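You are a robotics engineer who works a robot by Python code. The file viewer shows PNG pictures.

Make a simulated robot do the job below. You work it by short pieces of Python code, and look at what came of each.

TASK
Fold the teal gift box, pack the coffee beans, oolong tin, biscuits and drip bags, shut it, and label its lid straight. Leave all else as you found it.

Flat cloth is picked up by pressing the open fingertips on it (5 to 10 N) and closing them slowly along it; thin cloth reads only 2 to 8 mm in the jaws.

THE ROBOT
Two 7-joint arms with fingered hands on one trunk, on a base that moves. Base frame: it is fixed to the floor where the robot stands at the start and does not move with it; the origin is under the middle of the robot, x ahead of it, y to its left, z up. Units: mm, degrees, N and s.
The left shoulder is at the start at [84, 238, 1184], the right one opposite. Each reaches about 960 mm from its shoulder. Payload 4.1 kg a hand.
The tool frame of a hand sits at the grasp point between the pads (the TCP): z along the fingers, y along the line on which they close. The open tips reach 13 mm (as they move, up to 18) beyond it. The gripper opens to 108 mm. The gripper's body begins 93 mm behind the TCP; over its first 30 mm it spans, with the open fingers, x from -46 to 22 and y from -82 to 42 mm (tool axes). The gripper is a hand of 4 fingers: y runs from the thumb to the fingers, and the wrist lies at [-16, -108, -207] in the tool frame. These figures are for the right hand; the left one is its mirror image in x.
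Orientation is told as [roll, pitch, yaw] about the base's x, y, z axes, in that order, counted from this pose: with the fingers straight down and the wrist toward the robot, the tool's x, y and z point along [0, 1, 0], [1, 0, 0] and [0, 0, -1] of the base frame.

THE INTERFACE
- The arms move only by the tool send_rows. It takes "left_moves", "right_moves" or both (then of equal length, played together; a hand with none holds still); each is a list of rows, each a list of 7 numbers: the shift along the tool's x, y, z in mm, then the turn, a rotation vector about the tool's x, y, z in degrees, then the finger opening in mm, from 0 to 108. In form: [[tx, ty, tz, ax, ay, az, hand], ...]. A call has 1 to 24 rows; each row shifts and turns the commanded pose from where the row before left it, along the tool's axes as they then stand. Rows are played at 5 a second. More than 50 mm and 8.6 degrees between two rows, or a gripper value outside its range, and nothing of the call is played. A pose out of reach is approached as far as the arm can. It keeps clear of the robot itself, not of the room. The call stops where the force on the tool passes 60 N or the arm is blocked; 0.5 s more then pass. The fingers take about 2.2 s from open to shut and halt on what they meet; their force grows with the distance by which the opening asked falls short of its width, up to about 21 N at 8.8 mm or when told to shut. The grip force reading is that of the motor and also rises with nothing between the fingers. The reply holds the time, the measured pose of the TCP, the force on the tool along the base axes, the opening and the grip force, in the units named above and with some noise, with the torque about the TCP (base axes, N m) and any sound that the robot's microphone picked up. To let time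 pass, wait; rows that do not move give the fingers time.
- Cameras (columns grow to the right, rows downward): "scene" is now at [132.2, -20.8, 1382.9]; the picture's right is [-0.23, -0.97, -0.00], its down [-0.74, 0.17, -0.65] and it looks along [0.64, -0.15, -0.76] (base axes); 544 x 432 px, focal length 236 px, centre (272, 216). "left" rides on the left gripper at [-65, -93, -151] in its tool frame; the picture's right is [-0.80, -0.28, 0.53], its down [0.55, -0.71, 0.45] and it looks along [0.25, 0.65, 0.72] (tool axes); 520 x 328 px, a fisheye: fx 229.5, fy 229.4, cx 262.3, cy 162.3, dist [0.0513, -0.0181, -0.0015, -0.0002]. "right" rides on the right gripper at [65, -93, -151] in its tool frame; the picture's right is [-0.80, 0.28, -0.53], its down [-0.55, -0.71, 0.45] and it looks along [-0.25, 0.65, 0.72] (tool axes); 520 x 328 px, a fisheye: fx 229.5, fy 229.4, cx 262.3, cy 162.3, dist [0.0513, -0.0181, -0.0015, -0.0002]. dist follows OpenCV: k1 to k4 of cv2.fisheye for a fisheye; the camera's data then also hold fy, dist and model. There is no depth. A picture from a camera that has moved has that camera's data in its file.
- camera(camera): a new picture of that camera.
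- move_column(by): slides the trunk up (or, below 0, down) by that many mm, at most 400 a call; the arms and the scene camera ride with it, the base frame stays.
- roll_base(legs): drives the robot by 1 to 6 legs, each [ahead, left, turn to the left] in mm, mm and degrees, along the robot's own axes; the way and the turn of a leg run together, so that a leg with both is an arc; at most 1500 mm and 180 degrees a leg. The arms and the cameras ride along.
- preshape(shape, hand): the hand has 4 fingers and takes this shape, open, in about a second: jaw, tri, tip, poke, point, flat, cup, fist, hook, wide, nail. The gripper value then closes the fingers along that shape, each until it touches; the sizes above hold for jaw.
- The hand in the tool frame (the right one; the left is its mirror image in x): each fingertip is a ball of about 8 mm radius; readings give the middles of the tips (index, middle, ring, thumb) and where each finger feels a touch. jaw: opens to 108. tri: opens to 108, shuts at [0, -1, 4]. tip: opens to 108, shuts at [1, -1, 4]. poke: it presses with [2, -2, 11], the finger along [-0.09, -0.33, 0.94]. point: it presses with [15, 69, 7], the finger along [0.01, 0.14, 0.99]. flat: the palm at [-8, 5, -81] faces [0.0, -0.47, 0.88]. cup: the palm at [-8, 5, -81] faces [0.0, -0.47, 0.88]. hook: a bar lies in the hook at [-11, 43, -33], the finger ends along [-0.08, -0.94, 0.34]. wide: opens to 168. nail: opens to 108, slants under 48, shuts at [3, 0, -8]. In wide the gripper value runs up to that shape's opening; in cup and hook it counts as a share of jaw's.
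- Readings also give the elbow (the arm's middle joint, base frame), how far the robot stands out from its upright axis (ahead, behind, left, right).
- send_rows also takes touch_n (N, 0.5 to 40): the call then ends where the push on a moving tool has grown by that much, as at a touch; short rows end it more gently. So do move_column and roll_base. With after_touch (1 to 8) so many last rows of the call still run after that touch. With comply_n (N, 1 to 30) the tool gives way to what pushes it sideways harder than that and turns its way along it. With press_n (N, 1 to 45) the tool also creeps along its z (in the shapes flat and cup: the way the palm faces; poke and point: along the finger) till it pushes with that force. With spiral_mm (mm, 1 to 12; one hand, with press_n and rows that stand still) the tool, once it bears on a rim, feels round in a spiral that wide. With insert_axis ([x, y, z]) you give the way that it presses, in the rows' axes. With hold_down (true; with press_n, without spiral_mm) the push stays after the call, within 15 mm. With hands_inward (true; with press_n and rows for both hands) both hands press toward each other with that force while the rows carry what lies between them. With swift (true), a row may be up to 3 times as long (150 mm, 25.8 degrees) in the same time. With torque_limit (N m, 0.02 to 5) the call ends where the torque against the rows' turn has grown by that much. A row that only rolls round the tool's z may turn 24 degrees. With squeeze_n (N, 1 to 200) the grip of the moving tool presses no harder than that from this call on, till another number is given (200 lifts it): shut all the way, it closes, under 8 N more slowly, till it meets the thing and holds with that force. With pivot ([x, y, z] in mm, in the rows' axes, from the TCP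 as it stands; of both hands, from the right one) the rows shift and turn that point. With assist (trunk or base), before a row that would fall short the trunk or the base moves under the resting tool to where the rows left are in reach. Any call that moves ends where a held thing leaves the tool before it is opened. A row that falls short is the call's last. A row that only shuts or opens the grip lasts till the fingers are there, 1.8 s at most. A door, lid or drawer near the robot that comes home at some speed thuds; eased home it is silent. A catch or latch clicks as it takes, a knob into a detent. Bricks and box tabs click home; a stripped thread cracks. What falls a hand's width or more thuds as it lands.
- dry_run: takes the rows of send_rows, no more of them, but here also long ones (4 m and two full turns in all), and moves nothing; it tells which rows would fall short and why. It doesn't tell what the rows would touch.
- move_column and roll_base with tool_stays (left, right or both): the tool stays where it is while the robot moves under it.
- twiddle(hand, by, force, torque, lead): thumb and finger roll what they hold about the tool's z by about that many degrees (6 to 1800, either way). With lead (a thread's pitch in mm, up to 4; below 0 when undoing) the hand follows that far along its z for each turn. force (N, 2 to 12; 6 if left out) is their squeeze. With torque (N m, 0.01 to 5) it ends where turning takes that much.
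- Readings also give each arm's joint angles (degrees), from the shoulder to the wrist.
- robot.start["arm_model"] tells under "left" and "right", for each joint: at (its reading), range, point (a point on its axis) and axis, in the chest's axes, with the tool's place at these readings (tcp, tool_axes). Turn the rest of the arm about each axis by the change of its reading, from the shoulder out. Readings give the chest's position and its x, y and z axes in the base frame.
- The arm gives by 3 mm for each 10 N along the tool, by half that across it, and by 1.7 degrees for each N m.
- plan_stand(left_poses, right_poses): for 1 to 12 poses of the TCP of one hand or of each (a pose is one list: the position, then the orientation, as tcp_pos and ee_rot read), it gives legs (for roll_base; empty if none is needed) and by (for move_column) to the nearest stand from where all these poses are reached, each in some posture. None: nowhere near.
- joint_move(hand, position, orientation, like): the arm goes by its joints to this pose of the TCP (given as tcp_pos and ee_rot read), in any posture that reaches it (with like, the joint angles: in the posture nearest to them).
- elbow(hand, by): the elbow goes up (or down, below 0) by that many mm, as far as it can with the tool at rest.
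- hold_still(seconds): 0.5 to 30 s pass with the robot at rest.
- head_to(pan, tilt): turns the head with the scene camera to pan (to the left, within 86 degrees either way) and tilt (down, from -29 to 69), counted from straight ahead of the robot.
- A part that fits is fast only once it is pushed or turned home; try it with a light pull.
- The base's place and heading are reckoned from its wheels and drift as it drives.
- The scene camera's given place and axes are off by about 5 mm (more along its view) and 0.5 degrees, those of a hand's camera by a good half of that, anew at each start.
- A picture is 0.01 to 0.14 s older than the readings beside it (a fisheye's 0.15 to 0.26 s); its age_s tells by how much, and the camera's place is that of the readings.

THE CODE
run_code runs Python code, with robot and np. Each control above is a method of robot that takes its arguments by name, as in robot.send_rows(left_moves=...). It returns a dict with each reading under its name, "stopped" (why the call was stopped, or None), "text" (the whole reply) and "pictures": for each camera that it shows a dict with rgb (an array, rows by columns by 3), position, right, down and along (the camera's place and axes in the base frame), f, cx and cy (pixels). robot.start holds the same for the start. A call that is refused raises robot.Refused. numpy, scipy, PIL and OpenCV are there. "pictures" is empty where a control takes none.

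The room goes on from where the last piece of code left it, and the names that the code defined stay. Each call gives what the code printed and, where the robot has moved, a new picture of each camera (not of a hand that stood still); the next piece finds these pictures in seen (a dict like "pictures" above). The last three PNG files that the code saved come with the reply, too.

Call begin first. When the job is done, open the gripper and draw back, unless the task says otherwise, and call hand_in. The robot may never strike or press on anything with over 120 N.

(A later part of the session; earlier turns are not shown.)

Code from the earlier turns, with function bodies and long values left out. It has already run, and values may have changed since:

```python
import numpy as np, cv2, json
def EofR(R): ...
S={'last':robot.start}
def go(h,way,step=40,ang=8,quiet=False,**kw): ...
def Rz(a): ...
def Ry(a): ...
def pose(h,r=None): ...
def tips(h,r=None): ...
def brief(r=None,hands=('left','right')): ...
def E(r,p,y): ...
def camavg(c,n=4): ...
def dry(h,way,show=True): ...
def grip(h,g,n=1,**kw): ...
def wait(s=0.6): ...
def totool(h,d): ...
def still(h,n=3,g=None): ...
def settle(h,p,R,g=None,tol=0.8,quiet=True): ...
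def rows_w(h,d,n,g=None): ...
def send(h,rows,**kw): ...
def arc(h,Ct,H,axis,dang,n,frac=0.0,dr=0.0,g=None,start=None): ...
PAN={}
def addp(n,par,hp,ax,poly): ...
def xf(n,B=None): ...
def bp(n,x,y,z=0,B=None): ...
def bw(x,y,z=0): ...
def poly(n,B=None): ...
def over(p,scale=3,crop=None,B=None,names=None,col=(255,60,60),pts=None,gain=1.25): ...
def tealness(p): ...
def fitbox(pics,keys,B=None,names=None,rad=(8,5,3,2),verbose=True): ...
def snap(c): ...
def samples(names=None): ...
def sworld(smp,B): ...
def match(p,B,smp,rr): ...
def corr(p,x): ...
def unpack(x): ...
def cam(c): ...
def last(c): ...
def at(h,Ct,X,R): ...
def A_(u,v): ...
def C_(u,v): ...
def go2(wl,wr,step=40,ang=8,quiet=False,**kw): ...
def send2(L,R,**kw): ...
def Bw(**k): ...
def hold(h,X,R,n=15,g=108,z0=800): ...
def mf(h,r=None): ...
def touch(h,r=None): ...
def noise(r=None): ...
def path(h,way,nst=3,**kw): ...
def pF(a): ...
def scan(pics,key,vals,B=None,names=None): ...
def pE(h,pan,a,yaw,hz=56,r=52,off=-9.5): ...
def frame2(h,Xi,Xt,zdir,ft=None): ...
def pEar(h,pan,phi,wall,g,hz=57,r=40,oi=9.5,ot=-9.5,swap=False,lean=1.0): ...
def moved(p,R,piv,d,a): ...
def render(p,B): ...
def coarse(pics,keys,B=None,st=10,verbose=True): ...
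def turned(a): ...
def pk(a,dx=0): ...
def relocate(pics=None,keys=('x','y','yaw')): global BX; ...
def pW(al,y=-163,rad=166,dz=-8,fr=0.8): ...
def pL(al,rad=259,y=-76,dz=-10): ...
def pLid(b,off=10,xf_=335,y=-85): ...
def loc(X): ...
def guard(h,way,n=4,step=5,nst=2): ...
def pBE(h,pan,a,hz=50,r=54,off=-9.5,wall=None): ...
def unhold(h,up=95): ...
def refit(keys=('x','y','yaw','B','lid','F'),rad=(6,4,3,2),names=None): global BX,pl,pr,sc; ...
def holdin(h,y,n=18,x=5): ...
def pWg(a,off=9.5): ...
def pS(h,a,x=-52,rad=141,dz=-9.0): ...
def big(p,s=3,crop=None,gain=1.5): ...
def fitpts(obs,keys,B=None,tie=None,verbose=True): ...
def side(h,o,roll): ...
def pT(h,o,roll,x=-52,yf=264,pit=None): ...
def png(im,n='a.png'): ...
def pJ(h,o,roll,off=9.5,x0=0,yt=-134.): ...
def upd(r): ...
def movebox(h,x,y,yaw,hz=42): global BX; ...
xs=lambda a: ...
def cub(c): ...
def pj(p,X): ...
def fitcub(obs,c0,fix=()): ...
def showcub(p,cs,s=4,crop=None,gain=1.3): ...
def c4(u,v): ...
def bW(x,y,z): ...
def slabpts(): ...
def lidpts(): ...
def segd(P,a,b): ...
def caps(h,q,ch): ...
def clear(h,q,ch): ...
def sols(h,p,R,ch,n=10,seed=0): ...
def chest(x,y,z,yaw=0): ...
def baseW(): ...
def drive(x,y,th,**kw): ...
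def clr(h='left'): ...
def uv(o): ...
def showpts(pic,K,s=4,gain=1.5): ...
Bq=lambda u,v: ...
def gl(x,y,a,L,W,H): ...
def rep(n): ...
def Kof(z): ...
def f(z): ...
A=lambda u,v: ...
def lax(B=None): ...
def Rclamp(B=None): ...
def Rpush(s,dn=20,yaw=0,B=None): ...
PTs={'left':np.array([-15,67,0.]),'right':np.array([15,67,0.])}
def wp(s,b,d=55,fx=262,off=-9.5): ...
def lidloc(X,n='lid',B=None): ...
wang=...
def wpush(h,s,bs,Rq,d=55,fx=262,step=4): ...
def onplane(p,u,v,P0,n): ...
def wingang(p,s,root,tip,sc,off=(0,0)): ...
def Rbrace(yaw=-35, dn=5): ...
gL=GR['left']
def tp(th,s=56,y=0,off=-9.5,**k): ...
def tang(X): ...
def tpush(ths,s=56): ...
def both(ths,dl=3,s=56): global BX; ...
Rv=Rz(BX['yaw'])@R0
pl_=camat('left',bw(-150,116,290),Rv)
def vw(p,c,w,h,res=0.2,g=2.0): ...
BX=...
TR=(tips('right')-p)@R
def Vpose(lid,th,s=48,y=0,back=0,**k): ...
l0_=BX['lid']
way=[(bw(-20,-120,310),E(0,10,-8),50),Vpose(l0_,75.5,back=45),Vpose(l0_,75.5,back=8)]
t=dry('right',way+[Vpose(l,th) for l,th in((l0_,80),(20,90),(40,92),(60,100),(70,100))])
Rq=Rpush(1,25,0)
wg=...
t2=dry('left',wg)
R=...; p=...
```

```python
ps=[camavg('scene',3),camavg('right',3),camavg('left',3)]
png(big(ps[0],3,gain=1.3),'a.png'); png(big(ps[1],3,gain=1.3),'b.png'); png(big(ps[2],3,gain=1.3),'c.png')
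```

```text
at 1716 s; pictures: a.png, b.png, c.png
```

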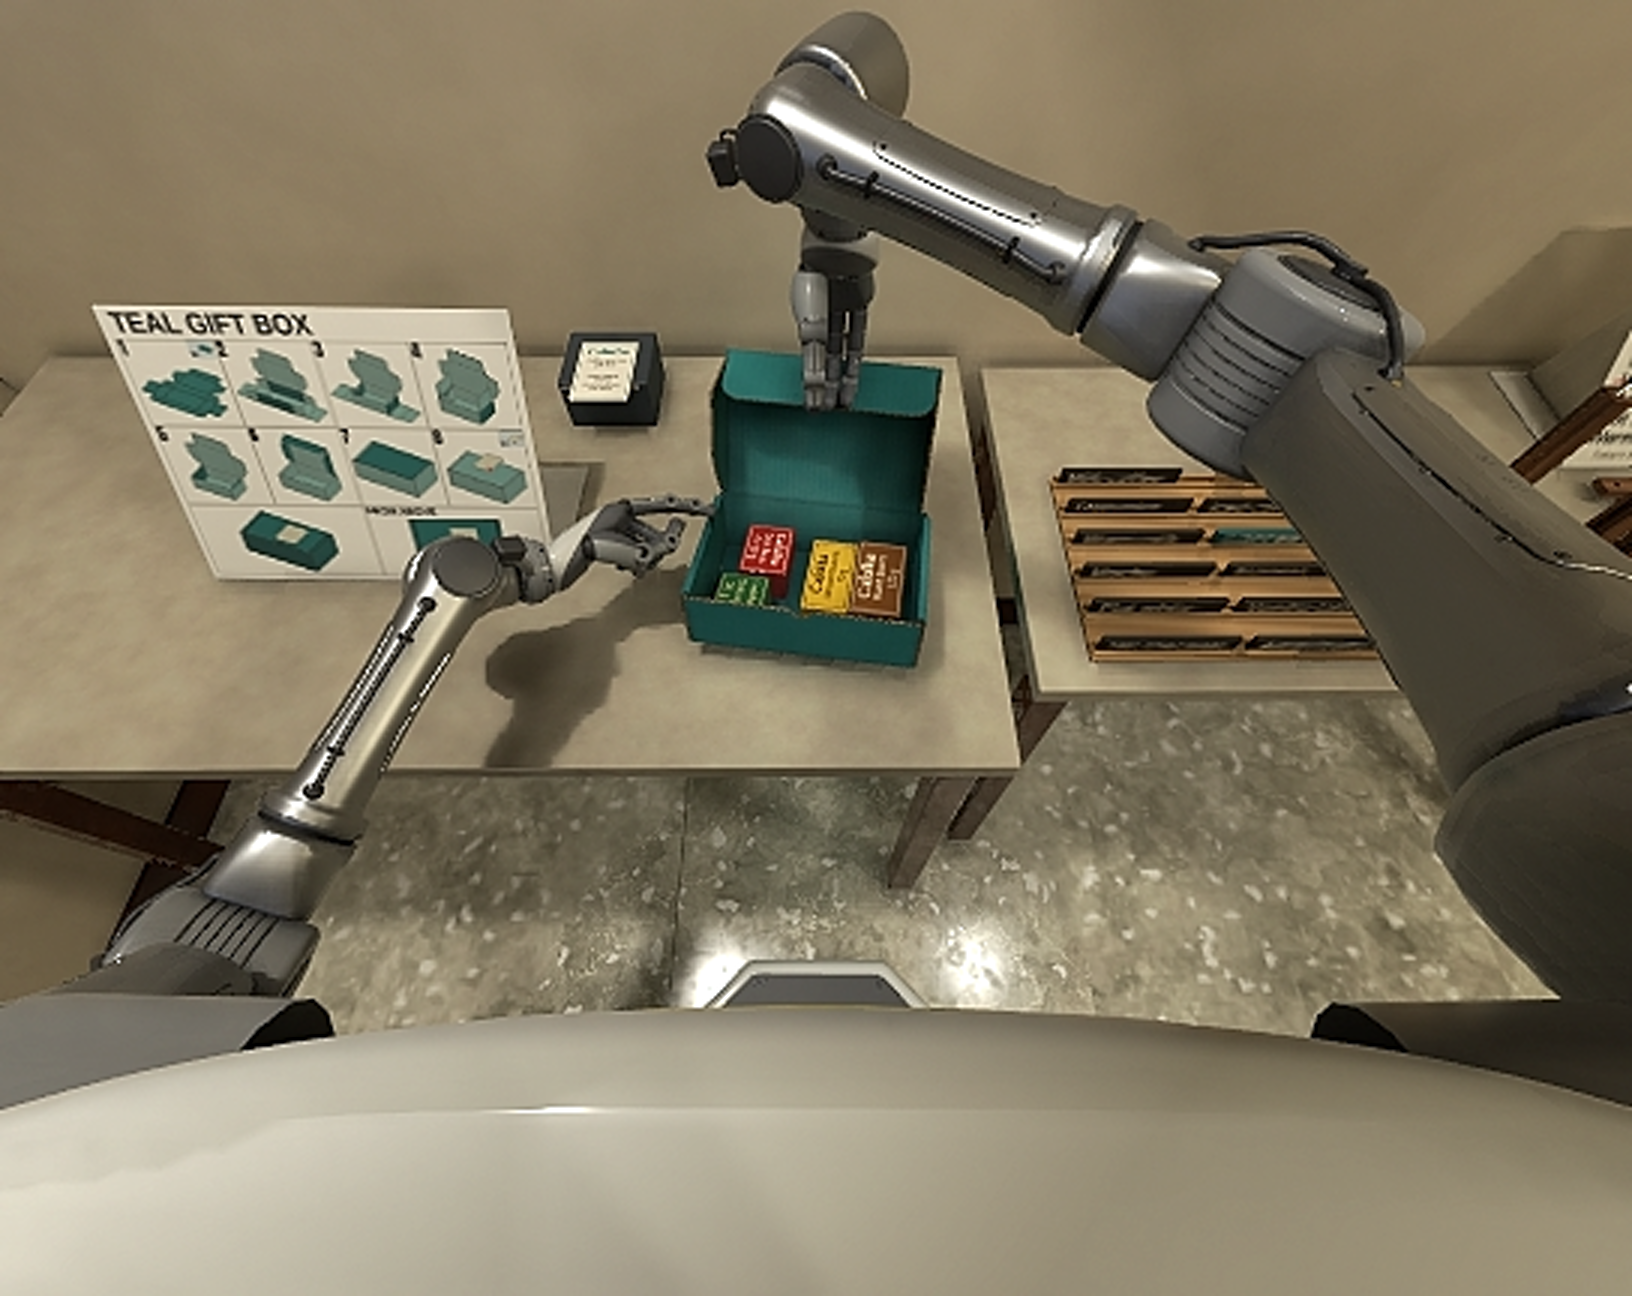

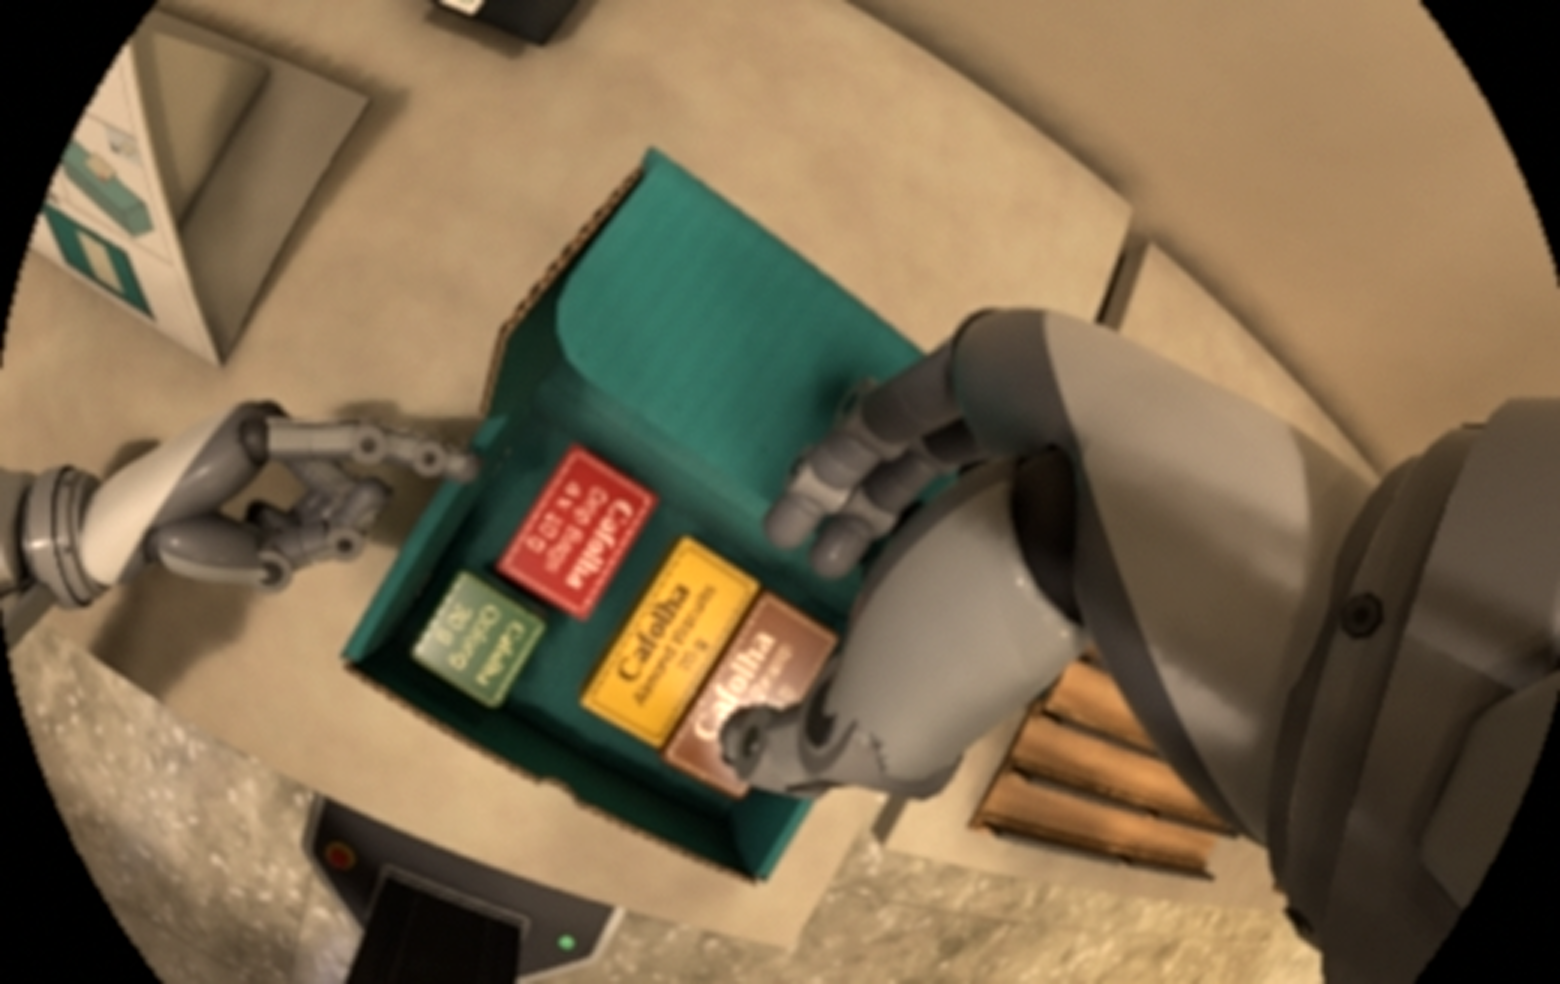

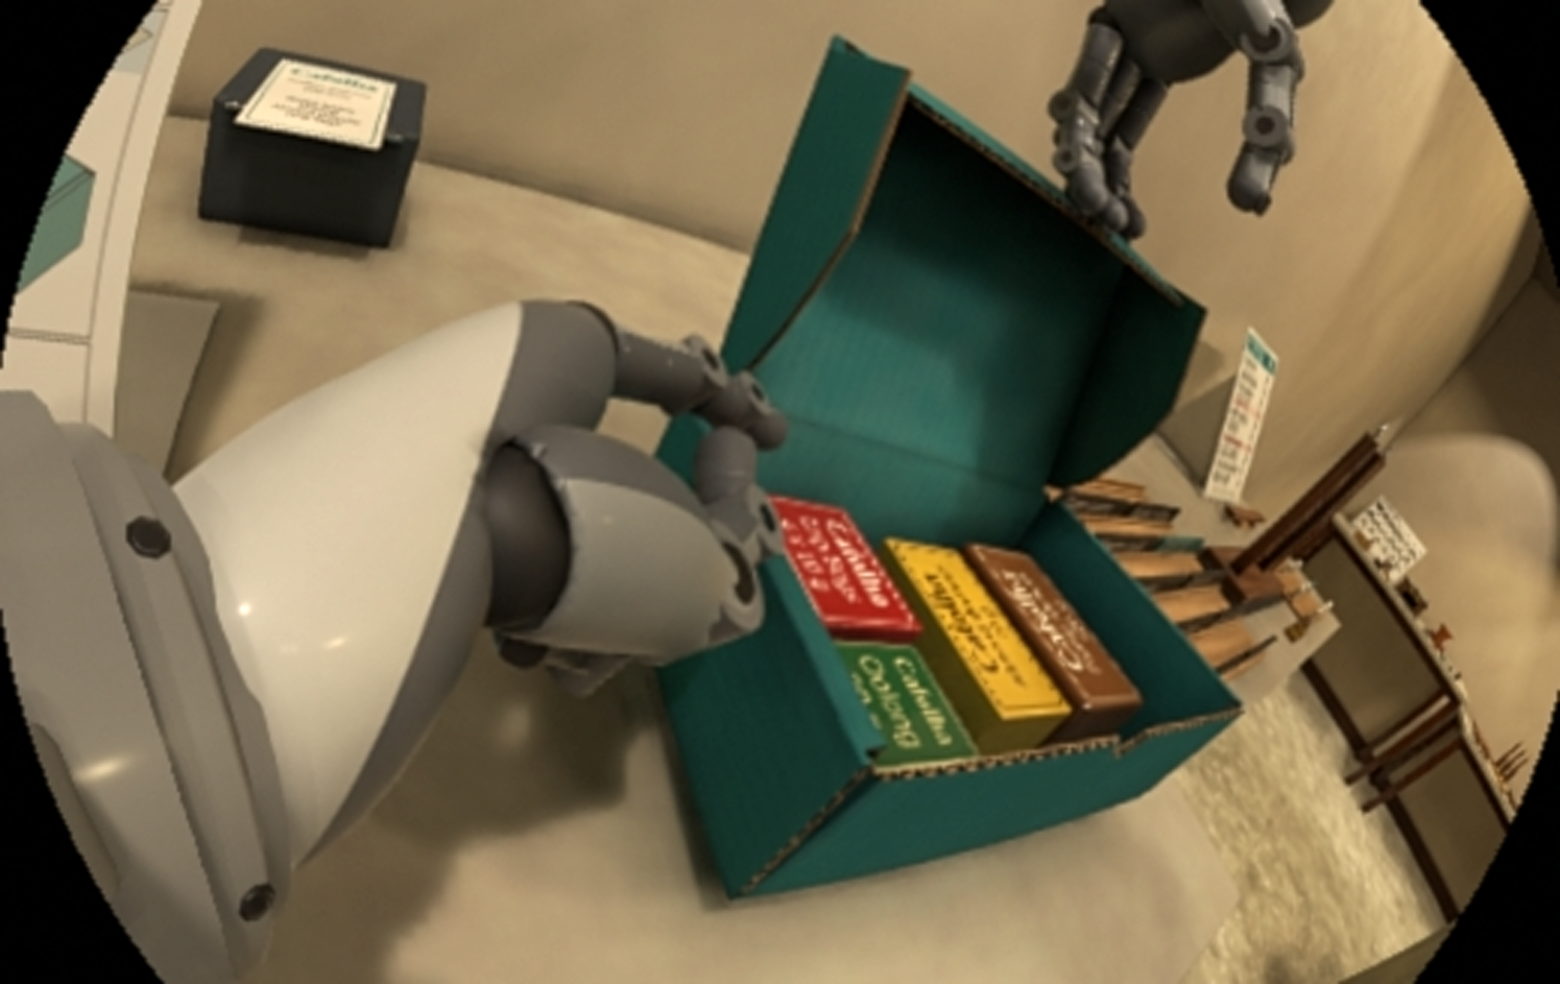

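```python
B0=Bw(lid=-15,tuck=95)
B1=coarse(ps,['x','y','yaw','lid','tuck','B'],B=B0)
B2=fitbox(ps,['x','y','yaw','lid','tuck','B','pitch','z'],B=B1,rad=(5,4,3,2))
png(over(ps[0],4,(200,90,340,240),B2),'a.png'); png(over(ps[1],3,None,B2),'b.png'); png(over(ps[2],3,None,B2),'c.png')
print(tips('right').round(0), touch('right'), touch('left'))
print([lidloc(t,'tuck',B2) for t in tips('right')])
print(loc(tips('left')[0]) )
```

```text
coarse {'x': 411.4, 'y': -522.9, 'yaw': -8.5, 'lid': -20.1, 'tuck': 108.0, 'B': 80.0}
{'x': 406.1, 'y': -521.6, 'yaw': -8.4, 'lid': -11.3, 'tuck': 118.3, 'B': 80.7, 'pitch': 7.5, 'z': 795.4} n 763 med 0.47
[[ 511. -523. 1002.]
 [ 509. -541. 1001.]
 [ 510. -559. 1005.]
 [ 458. -527. 1041.]] right_touch: [-, [-9.0, 53.4, -1.9], -, -] None
[array([384.4,  14.1,  -7.9]), array([382.8,  -4.2,  -7.2]), array([380. , -22. , -10.6]), array([435.9,   2.4, -47.6])]
[ 46.8 121.  102.2]
at 1716 s; pictures: a.png, b.png, c.png
```

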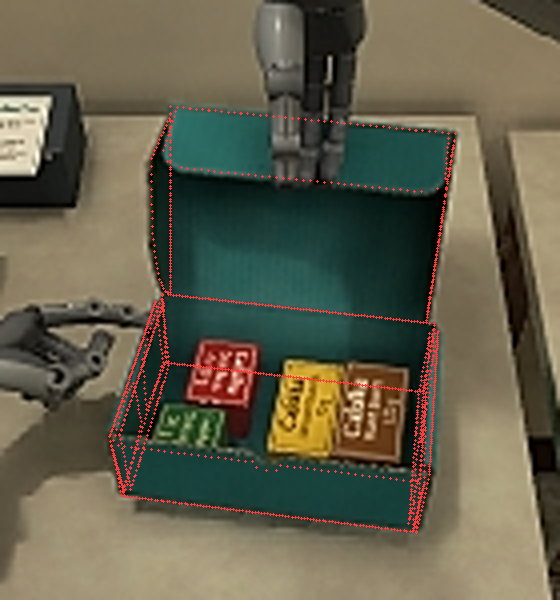

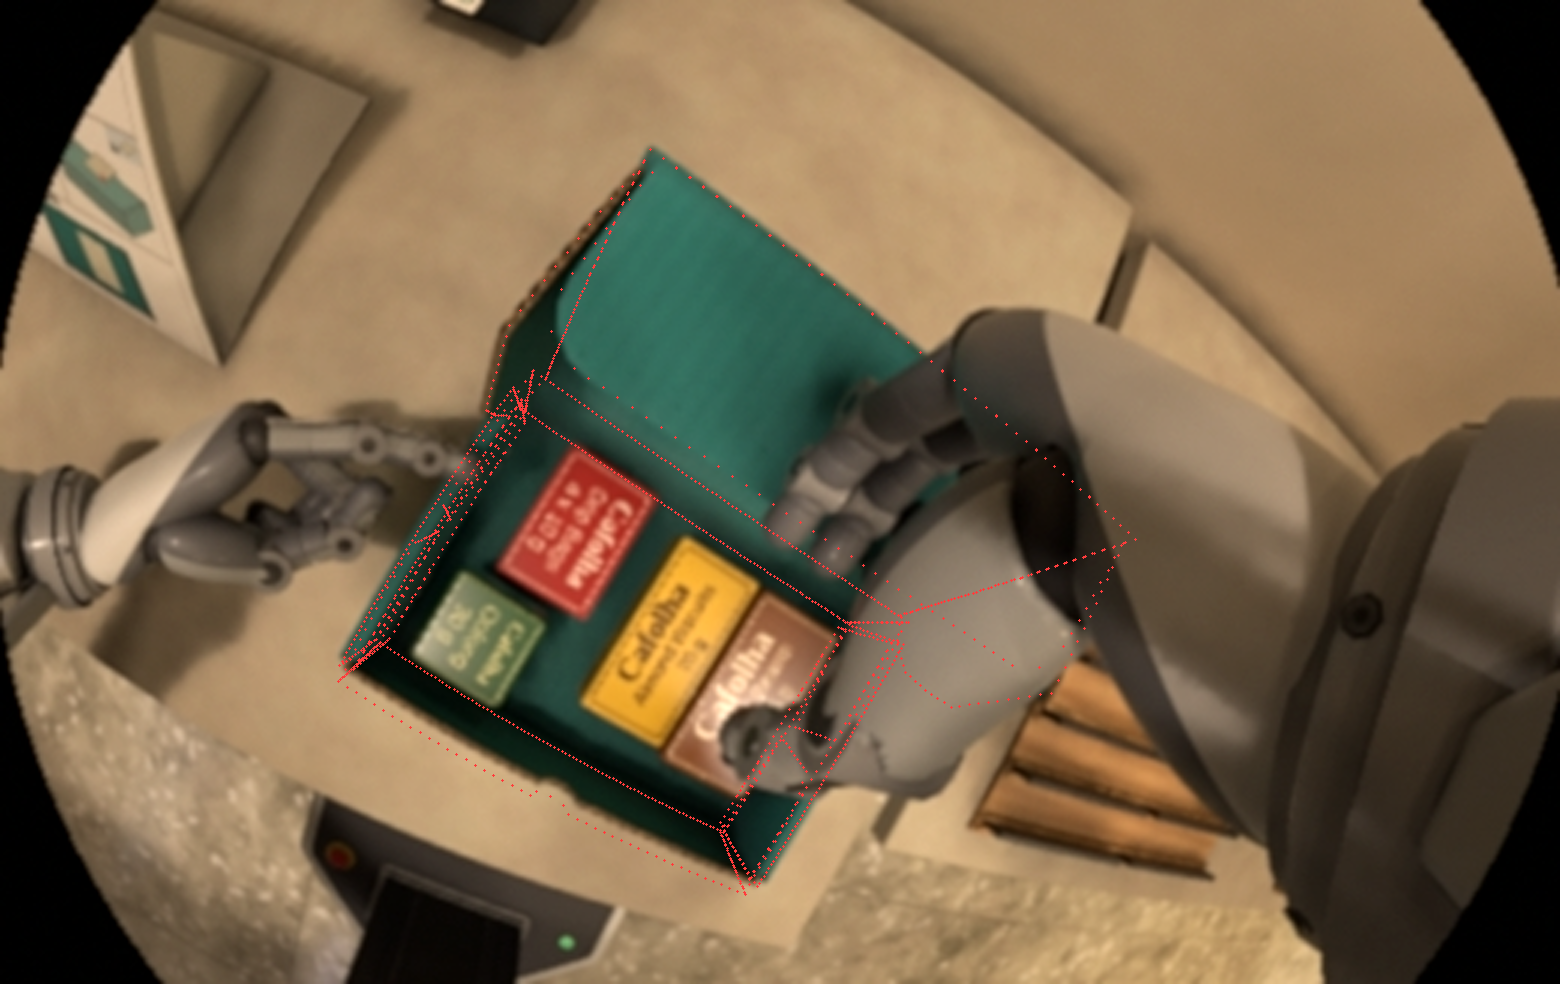

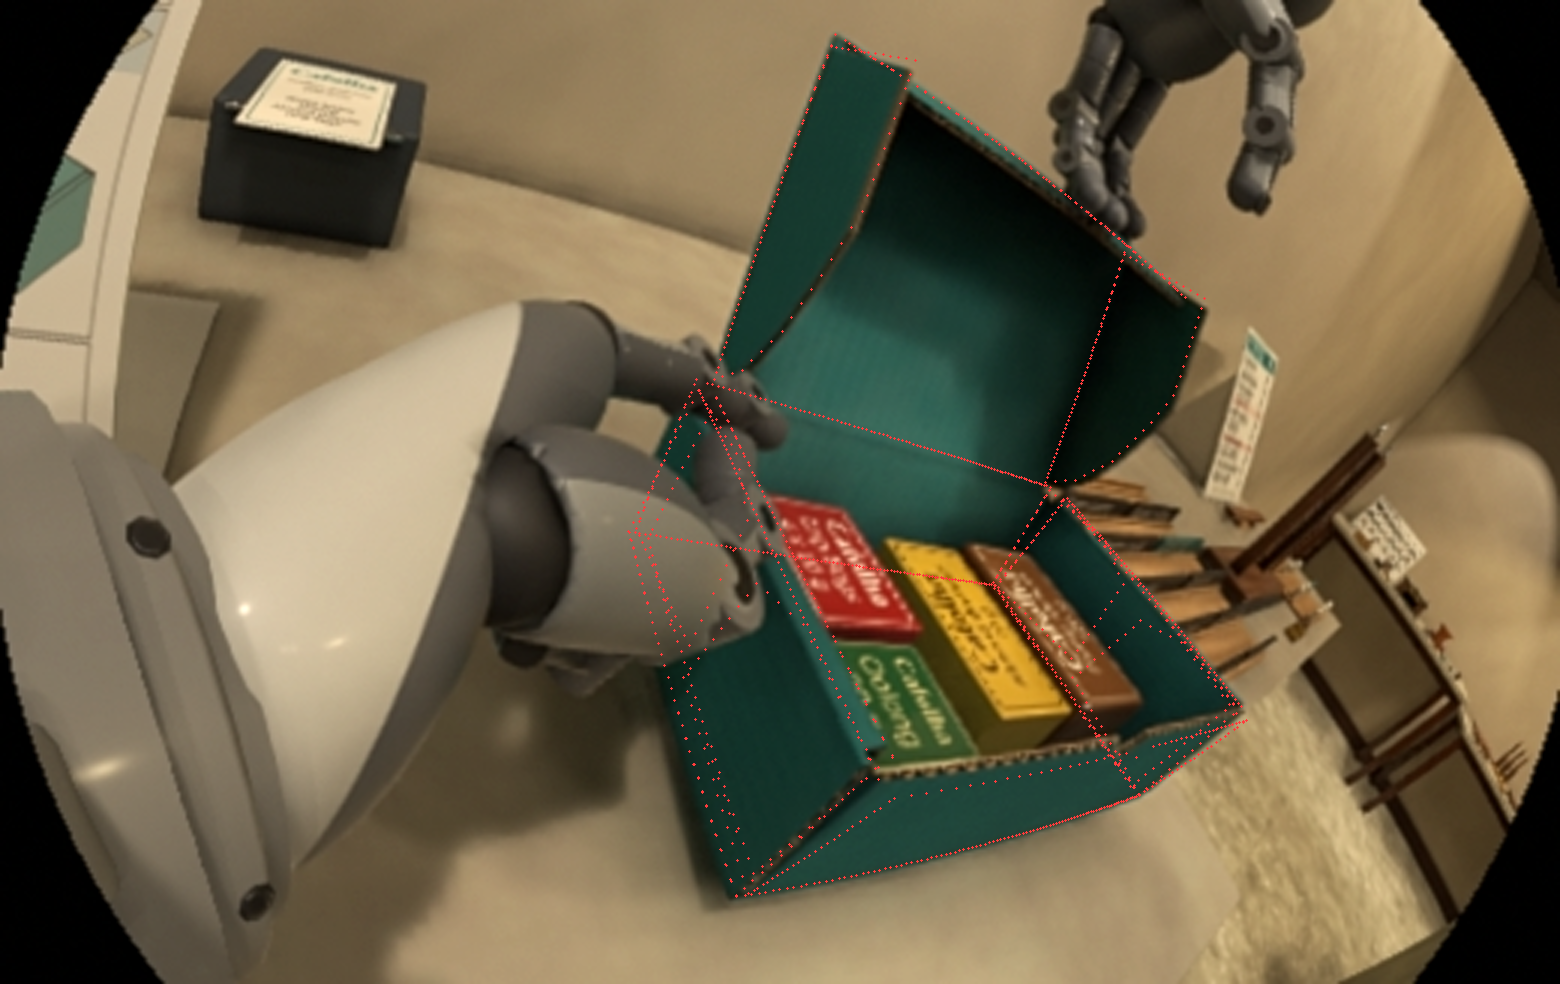

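```python
ex0=Rz(BX['yaw'])[:,0]; ey0=Rz(BX['yaw'])[:,1]; up=np.array([0,0,1.])
p,R=pose('left'); path('left',[(p+ey0*35+up*5,R,108)],step=8,nst=1)
p,R=pose('right')
r=path('right',[(p-ex0*20+up*14,R,50),(p-ex0*38+up*30,R,50)],step=2.5,nst=2); brief(r)
ps=[cam('scene'),cam('right'),cam('left')]
B1=coarse(ps,['lid','tuck','B'],B=Bw(lid=-5,tuck=95))
B2=fitbox(ps,['x','y','yaw','lid','tuck','B','pitch','z'],B=B1,rad=(5,4,3,2))
print([lidloc(t,'tuck',B2) for t in tips('right')],touch('right'))
png(over(ps[2],3,None,B2),'c.png')
```

```text
t 1722.4 stopped None
  left [ 408.6 -360.1  877.7] [-65.1   1.6  -8.1] F [-0.1 -0.5  0.4] w 0.0 gf 0.0 point elb [ -13. -101.  975.]
  right [ 449.4 -523.8 1053.2] [-0.6 37.7 -8.7] F [ 0.2 -0.2  0.1] w 50.7 gf 0.1 jaw elb [ 269. -814. 1236.]
coarse {'lid': -0.8, 'tuck': 91.0, 'B': 82.8}
{'x': 407.8, 'y': -521.6, 'yaw': -8.1, 'lid': -1.0, 'tuck': 90.9, 'B': 81.4, 'pitch': -1.9, 'z': 779.5} n 758 med 0.4
[array([360.2,  12.1, -13.4]), array([359. ,  -7.4, -13.5]), array([356.5, -24. , -16.5]), array([416.1,   0.8, -46.9])] None
at 1722 s; pictures: scene, right, left, c.png
```

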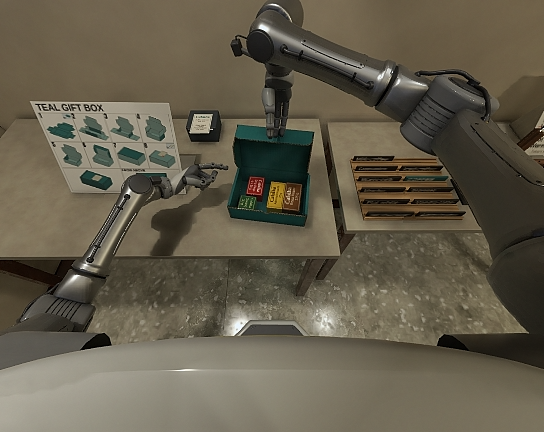

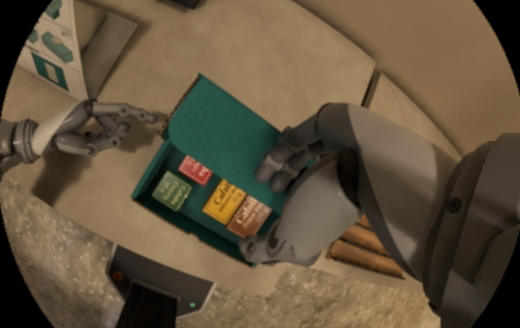

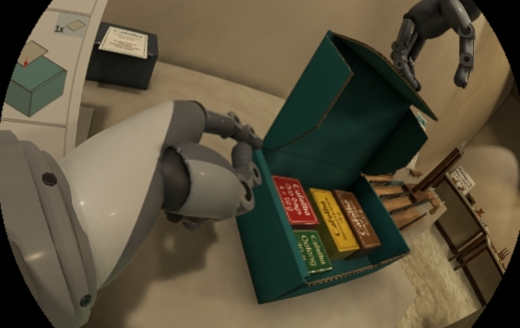

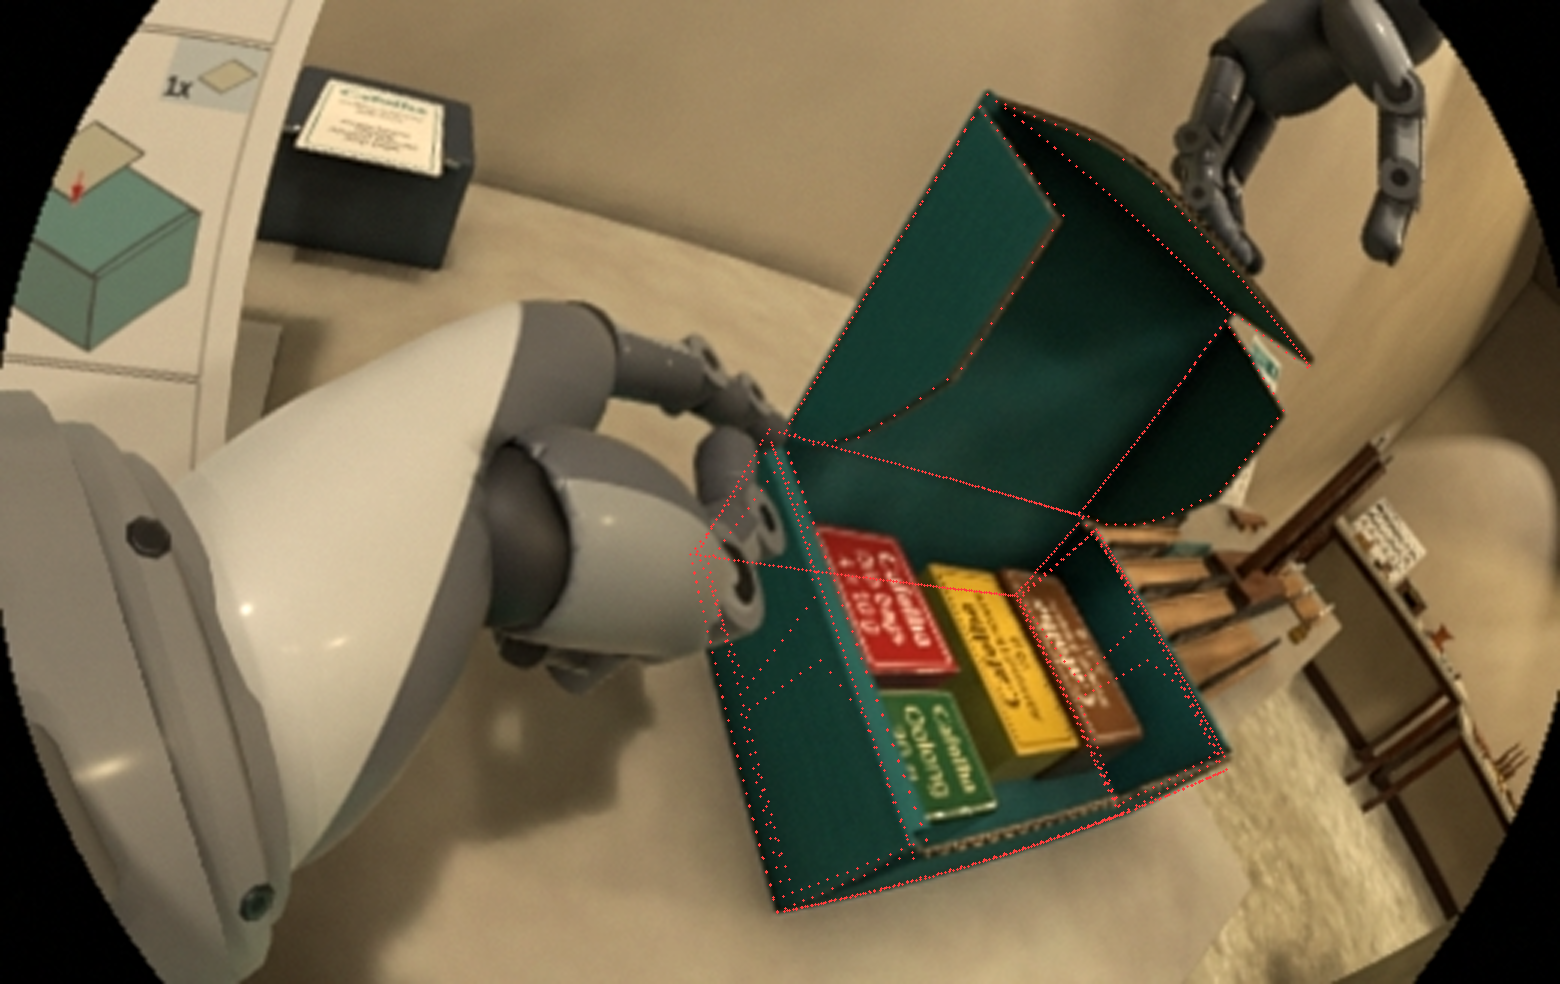

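```python
p,R=pose('right')
r=path('right',[(p+up*15,R,50),(p+up*60,R,50)],step=8,nst=3); brief(r)
wait(1)
ps=[camavg('scene',2),camavg('right',2),camavg('left',2)]
B2=fitbox(ps,['x','y','yaw','lid','tuck','B','F'],B={**B2,'pitch':0,'z':781.5},rad=(5,4,3,2))
B3=fitbox(ps,['x','y','yaw','lid','tuck','B','F','wL','wR'],B=B2,rad=(3,2))
png(over(ps[1],3,None,B2),'b.png');png(over(ps[2],3,None,B2),'c.png')
```

```text
t 1724.7 stopped None
  left [ 408.6 -360.2  877.6] [-65.1   1.6  -8.2] F [0.2 0.4 0.3] w 0.0 gf 0.1 point elb [ -15. -100.  980.]
  right [ 448.2 -524.1 1114.7] [-0.6 37.7 -8.7] F [ 0.2  0.2 -0.2] w 50.7 gf 0.0 jaw elb [ 278. -819. 1292.]
{'x': 407.1, 'y': -520.6, 'yaw': -8.4, 'lid': -2.7, 'tuck': 90.9, 'B': 84.2, 'F': 92.7} n 787 med 0.5
{'x': 407.2, 'y': -520.4, 'yaw': -8.4, 'lid': -3.4, 'tuck': 91.1, 'B': 84.6, 'F': 92.7, 'wL': 92.7, 'wR': 94.2} n 799 med 0.49
at 1726 s; pictures: scene, right, b.png, c.png
```

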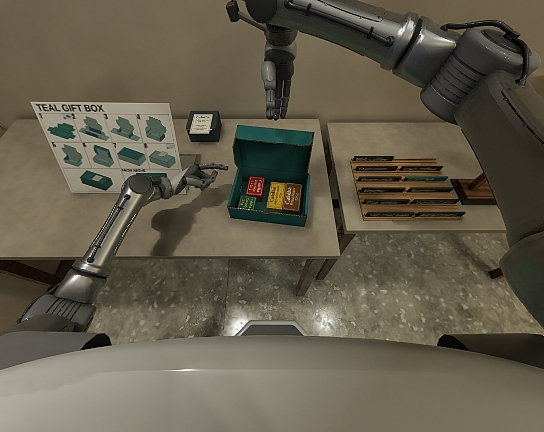

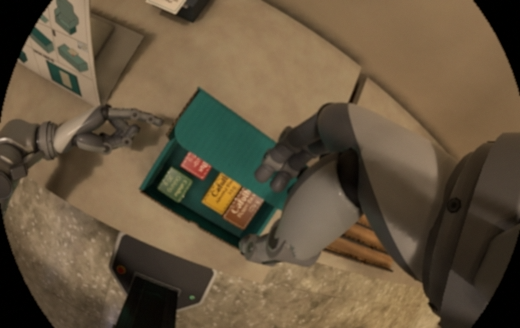

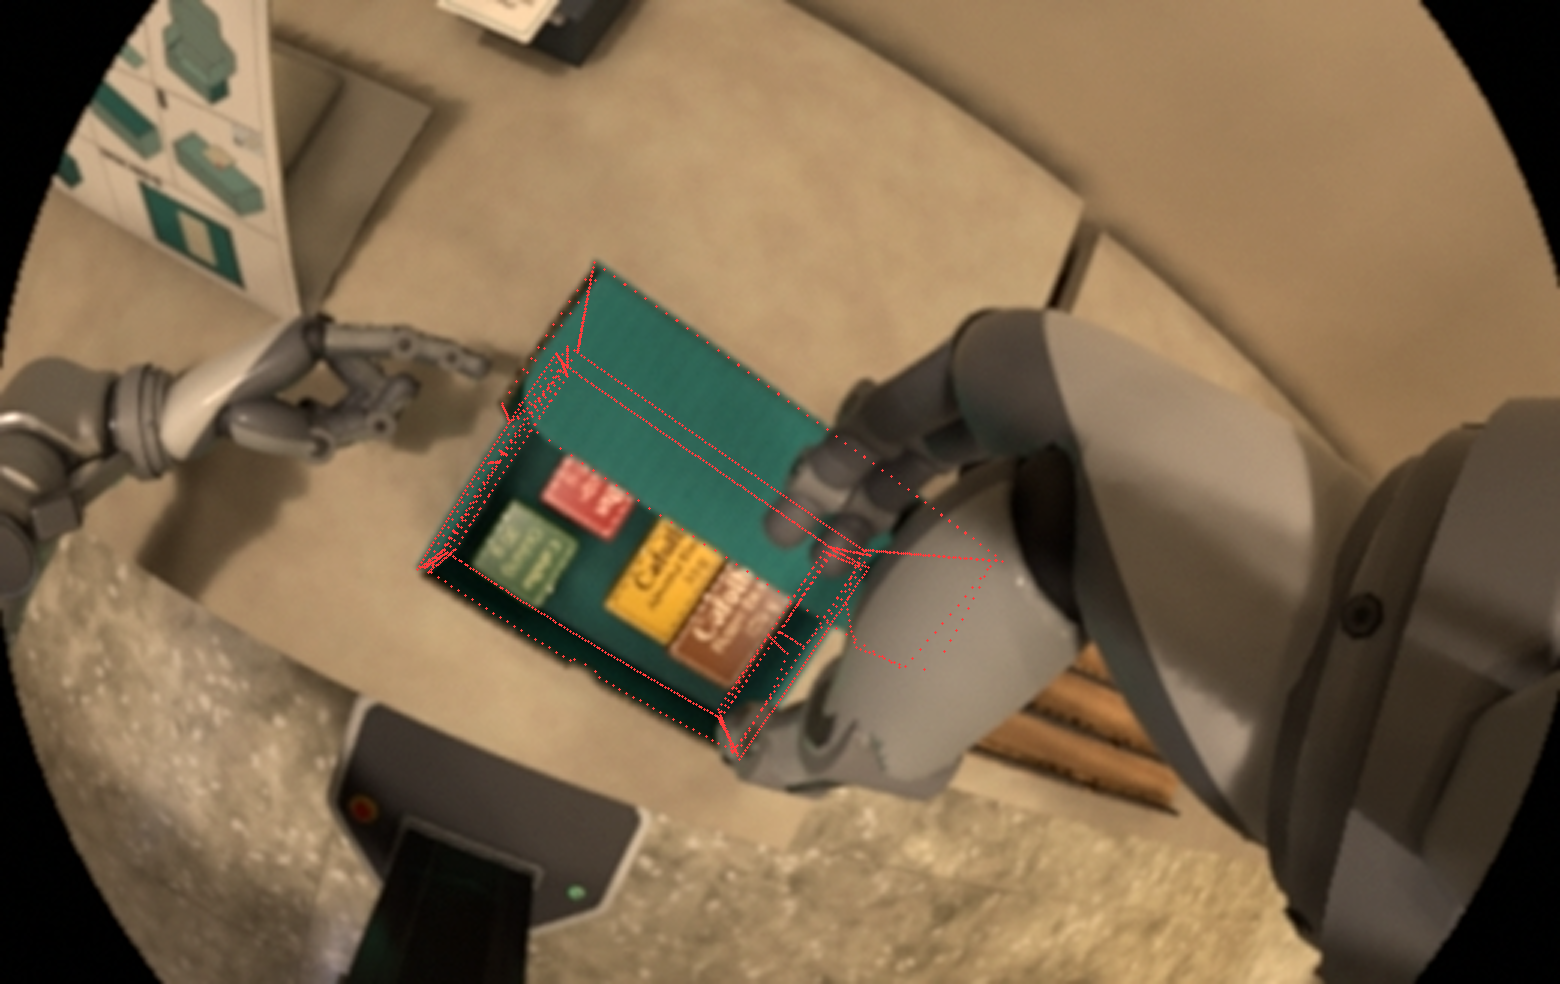

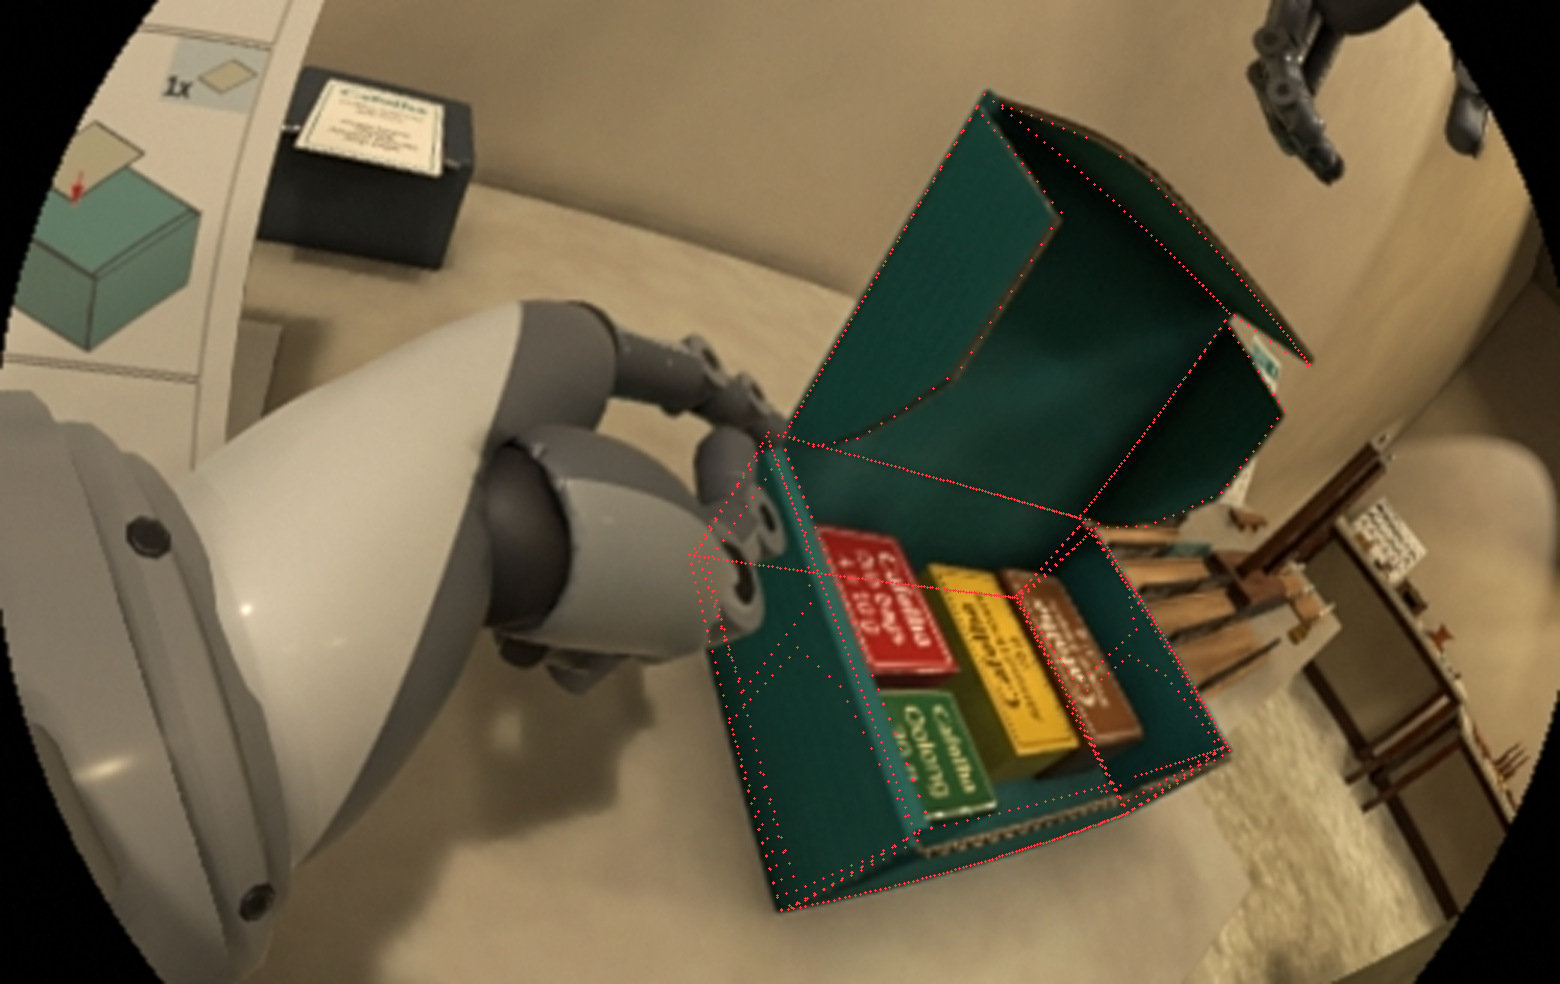

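```python
BX.update({k:B2[k] for k in('x','y','yaw','lid','tuck','B')}); BX['F']=87.5
ex0=Rz(BX['yaw'])[:,0]; ey0=Rz(BX['yaw'])[:,1]
print('tuck crease',bp('tuck',312,0,0).round(0),'tip',bp('tuck',381,0,0).round(0))
print('wing poly',PAN['wL'][3].round(0).tolist()); print('tuck poly',PAN['tuck'][3].round(0).tolist())
def Rside(yaw,dn=0):
    # left hand, index on top; finger heading yaw (box frame), dn degrees downward
    z=np.array([1.,0,0]); y=np.array([0,1.,0]); R=np.stack([np.cross(y,z),y,z],1)
    return Rz(BX['yaw']+yaw)@Ry(dn)@R
RL=Rside(-48,0)
def Lt(th,s=55,y=18,gap=0): return bp('tuck',312+s,y,9.5+gap,Bw(tuck=th))-RL@PTs['left']
t0=tips('left')[0]; p,R=pose('left')
Rm=Rside(-70,12)
wl=[(bw(10,190,150)-R@PTs['left'],R,108),(bw(-40,150,205)-Rm@PTs['left'],Rm,108),(Lt(91,gap=10)-RL[:,2]*60,RL,108),(Lt(91,gap=10),RL,108),(Lt(60),RL,108),(Lt(33),RL,108)]
dry('left',wl)
for w in wl: print((w[0]+w[1]@PTs['left']).round(0), (w[0]+w[1]@[16,-108,-207]).round(0))
RR=Rz(BX['yaw'])@E(0,42,0); FT=np.array([-1,61.5,4.])
def Rt(th,s=10,y=8,gap=0): return bp('tuck',312+s,y,-9.5-gap,Bw(tuck=th))-RR@FT
wr=[(Rt(91,gap=60),RR,108),(Rt(91),RR,108),(Rt(33),RR,108)]
dry('right',wr)
print(EofR(RR),pose('right')[0],[w[0].round(0) for w in wr], (Rt(33)+RR@[-7,-61,2]).round(0))
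```

```text
tuck crease [ 518. -537. 1010.] tip [ 450. -527. 1020.]
wing poly [[157.0, 114.0, 0.0], [165.0, 135.0, 0.0], [183.0, 155.0, 0.0], [205.0, 168.0, 0.0], [228.0, 179.0, 0.0], [285.0, 179.0, 0.0], [306.0, 114.0, 0.0]]
tuck poly [[312.0, 109.0, 0.0], [364.0, 109.0, 0.0], [376.0, 104.0, 0.0], [381.0, 92.0, 0.0], [381.0, -92.0, 0.0], [376.0, -104.0, 0.0], [364.0, -109.0, 0.0], [312.0, -109.0, 0.0]]
every row is in reach
left fingertips at the last pose, as now bent (base frame): [[632.0, -337.0, 1057.0], [538.0, -358.0, 1031.0], [531.0, -357.0, 1015.0], [589.0, -345.0, 1053.0]]
[ 445. -334.  932.] [ 302. -111.  995.]
[ 389. -366.  986.] [ 176. -197.  999.]
[ 431. -461.  998.] [ 170. -385.  967.]
[ 464. -511.  998.] [ 204. -435.  967.]
[ 472. -512. 1037.] [ 212. -437. 1006.]
[ 489. -515. 1057.] [ 229. -439. 1026.]
every row is in reach
right fingertips at the last pose, as now bent (base frame): [[646.0, -336.0, 1043.0], [650.0, -353.0, 1042.0], [656.0, -370.0, 1045.0], [601.0, -355.0, 1087.0]]
[-0.   42.   -8.36] [ 447.97 -524.09 1114.8 ] [array([ 476., -522., 1125.]), array([ 468., -520., 1065.]), array([ 481., -522., 1068.])] [ 434. -523. 1107.]
at 1726 s; pictures: scene
```

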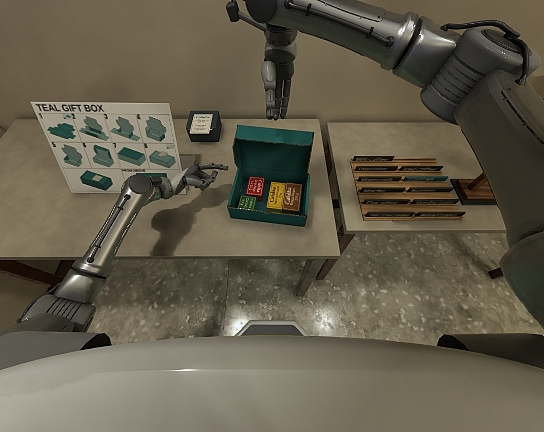

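```python
grip('right',108)
go('left',wl[:3],step=25,quiet=True); settle('left',*wl[2][:2])
go('right',[wr[0]],step=15,quiet=True); settle('right',*wr[0][:2])
go('right',[(Rt(91,gap=15),RR,108)],step=12,quiet=True); settle('right',Rt(91,gap=15),RR)
brief()
print([lidloc(t,'tuck') for t in tips('right')]); print([lidloc(t,'tuck') for t in tips('left')])
ps=[cam('scene'),cam('right'),cam('left')]
B2=fitbox(ps,['x','y','yaw','lid','tuck'],rad=(4,3,2))
png(over(ps[2],3,None,BX,names=['lid','tuck','wL','wR']),'c.png')
```

```text
t 1739.9 stopped None
  left [ 374.6 -497.4  983. ] [-90.2   0.1  33.6] F [0.3 0.  0.2] w 0.0 gf 0.0 point elb [  64.  -66. 1036.]
  right [ 470.9 -521.5 1081. ] [-0.2 42.1 -8.4] F [-0.4  0.2 -0.2] w 105.7 gf 0.1 jaw elb [ 283. -792. 1279.]
[array([321.5,  17.4, -25.3]), array([322.2,  -1.6, -25.8]), array([318.9, -19.1, -27.9]), array([421. ,   1.1, -95.3])]
[array([406.3,  64. ,  26.1]), array([499.6,  57.9,  63.7]), array([503.6,  61.3,  81.5]), array([449.7,  62.7,  35.6])]
{'x': 406.3, 'y': -521.9, 'yaw': -7.8, 'lid': -2.5, 'tuck': 91.5} n 559 med 0.69
at 1740 s; pictures: scene, right, left, c.png
```

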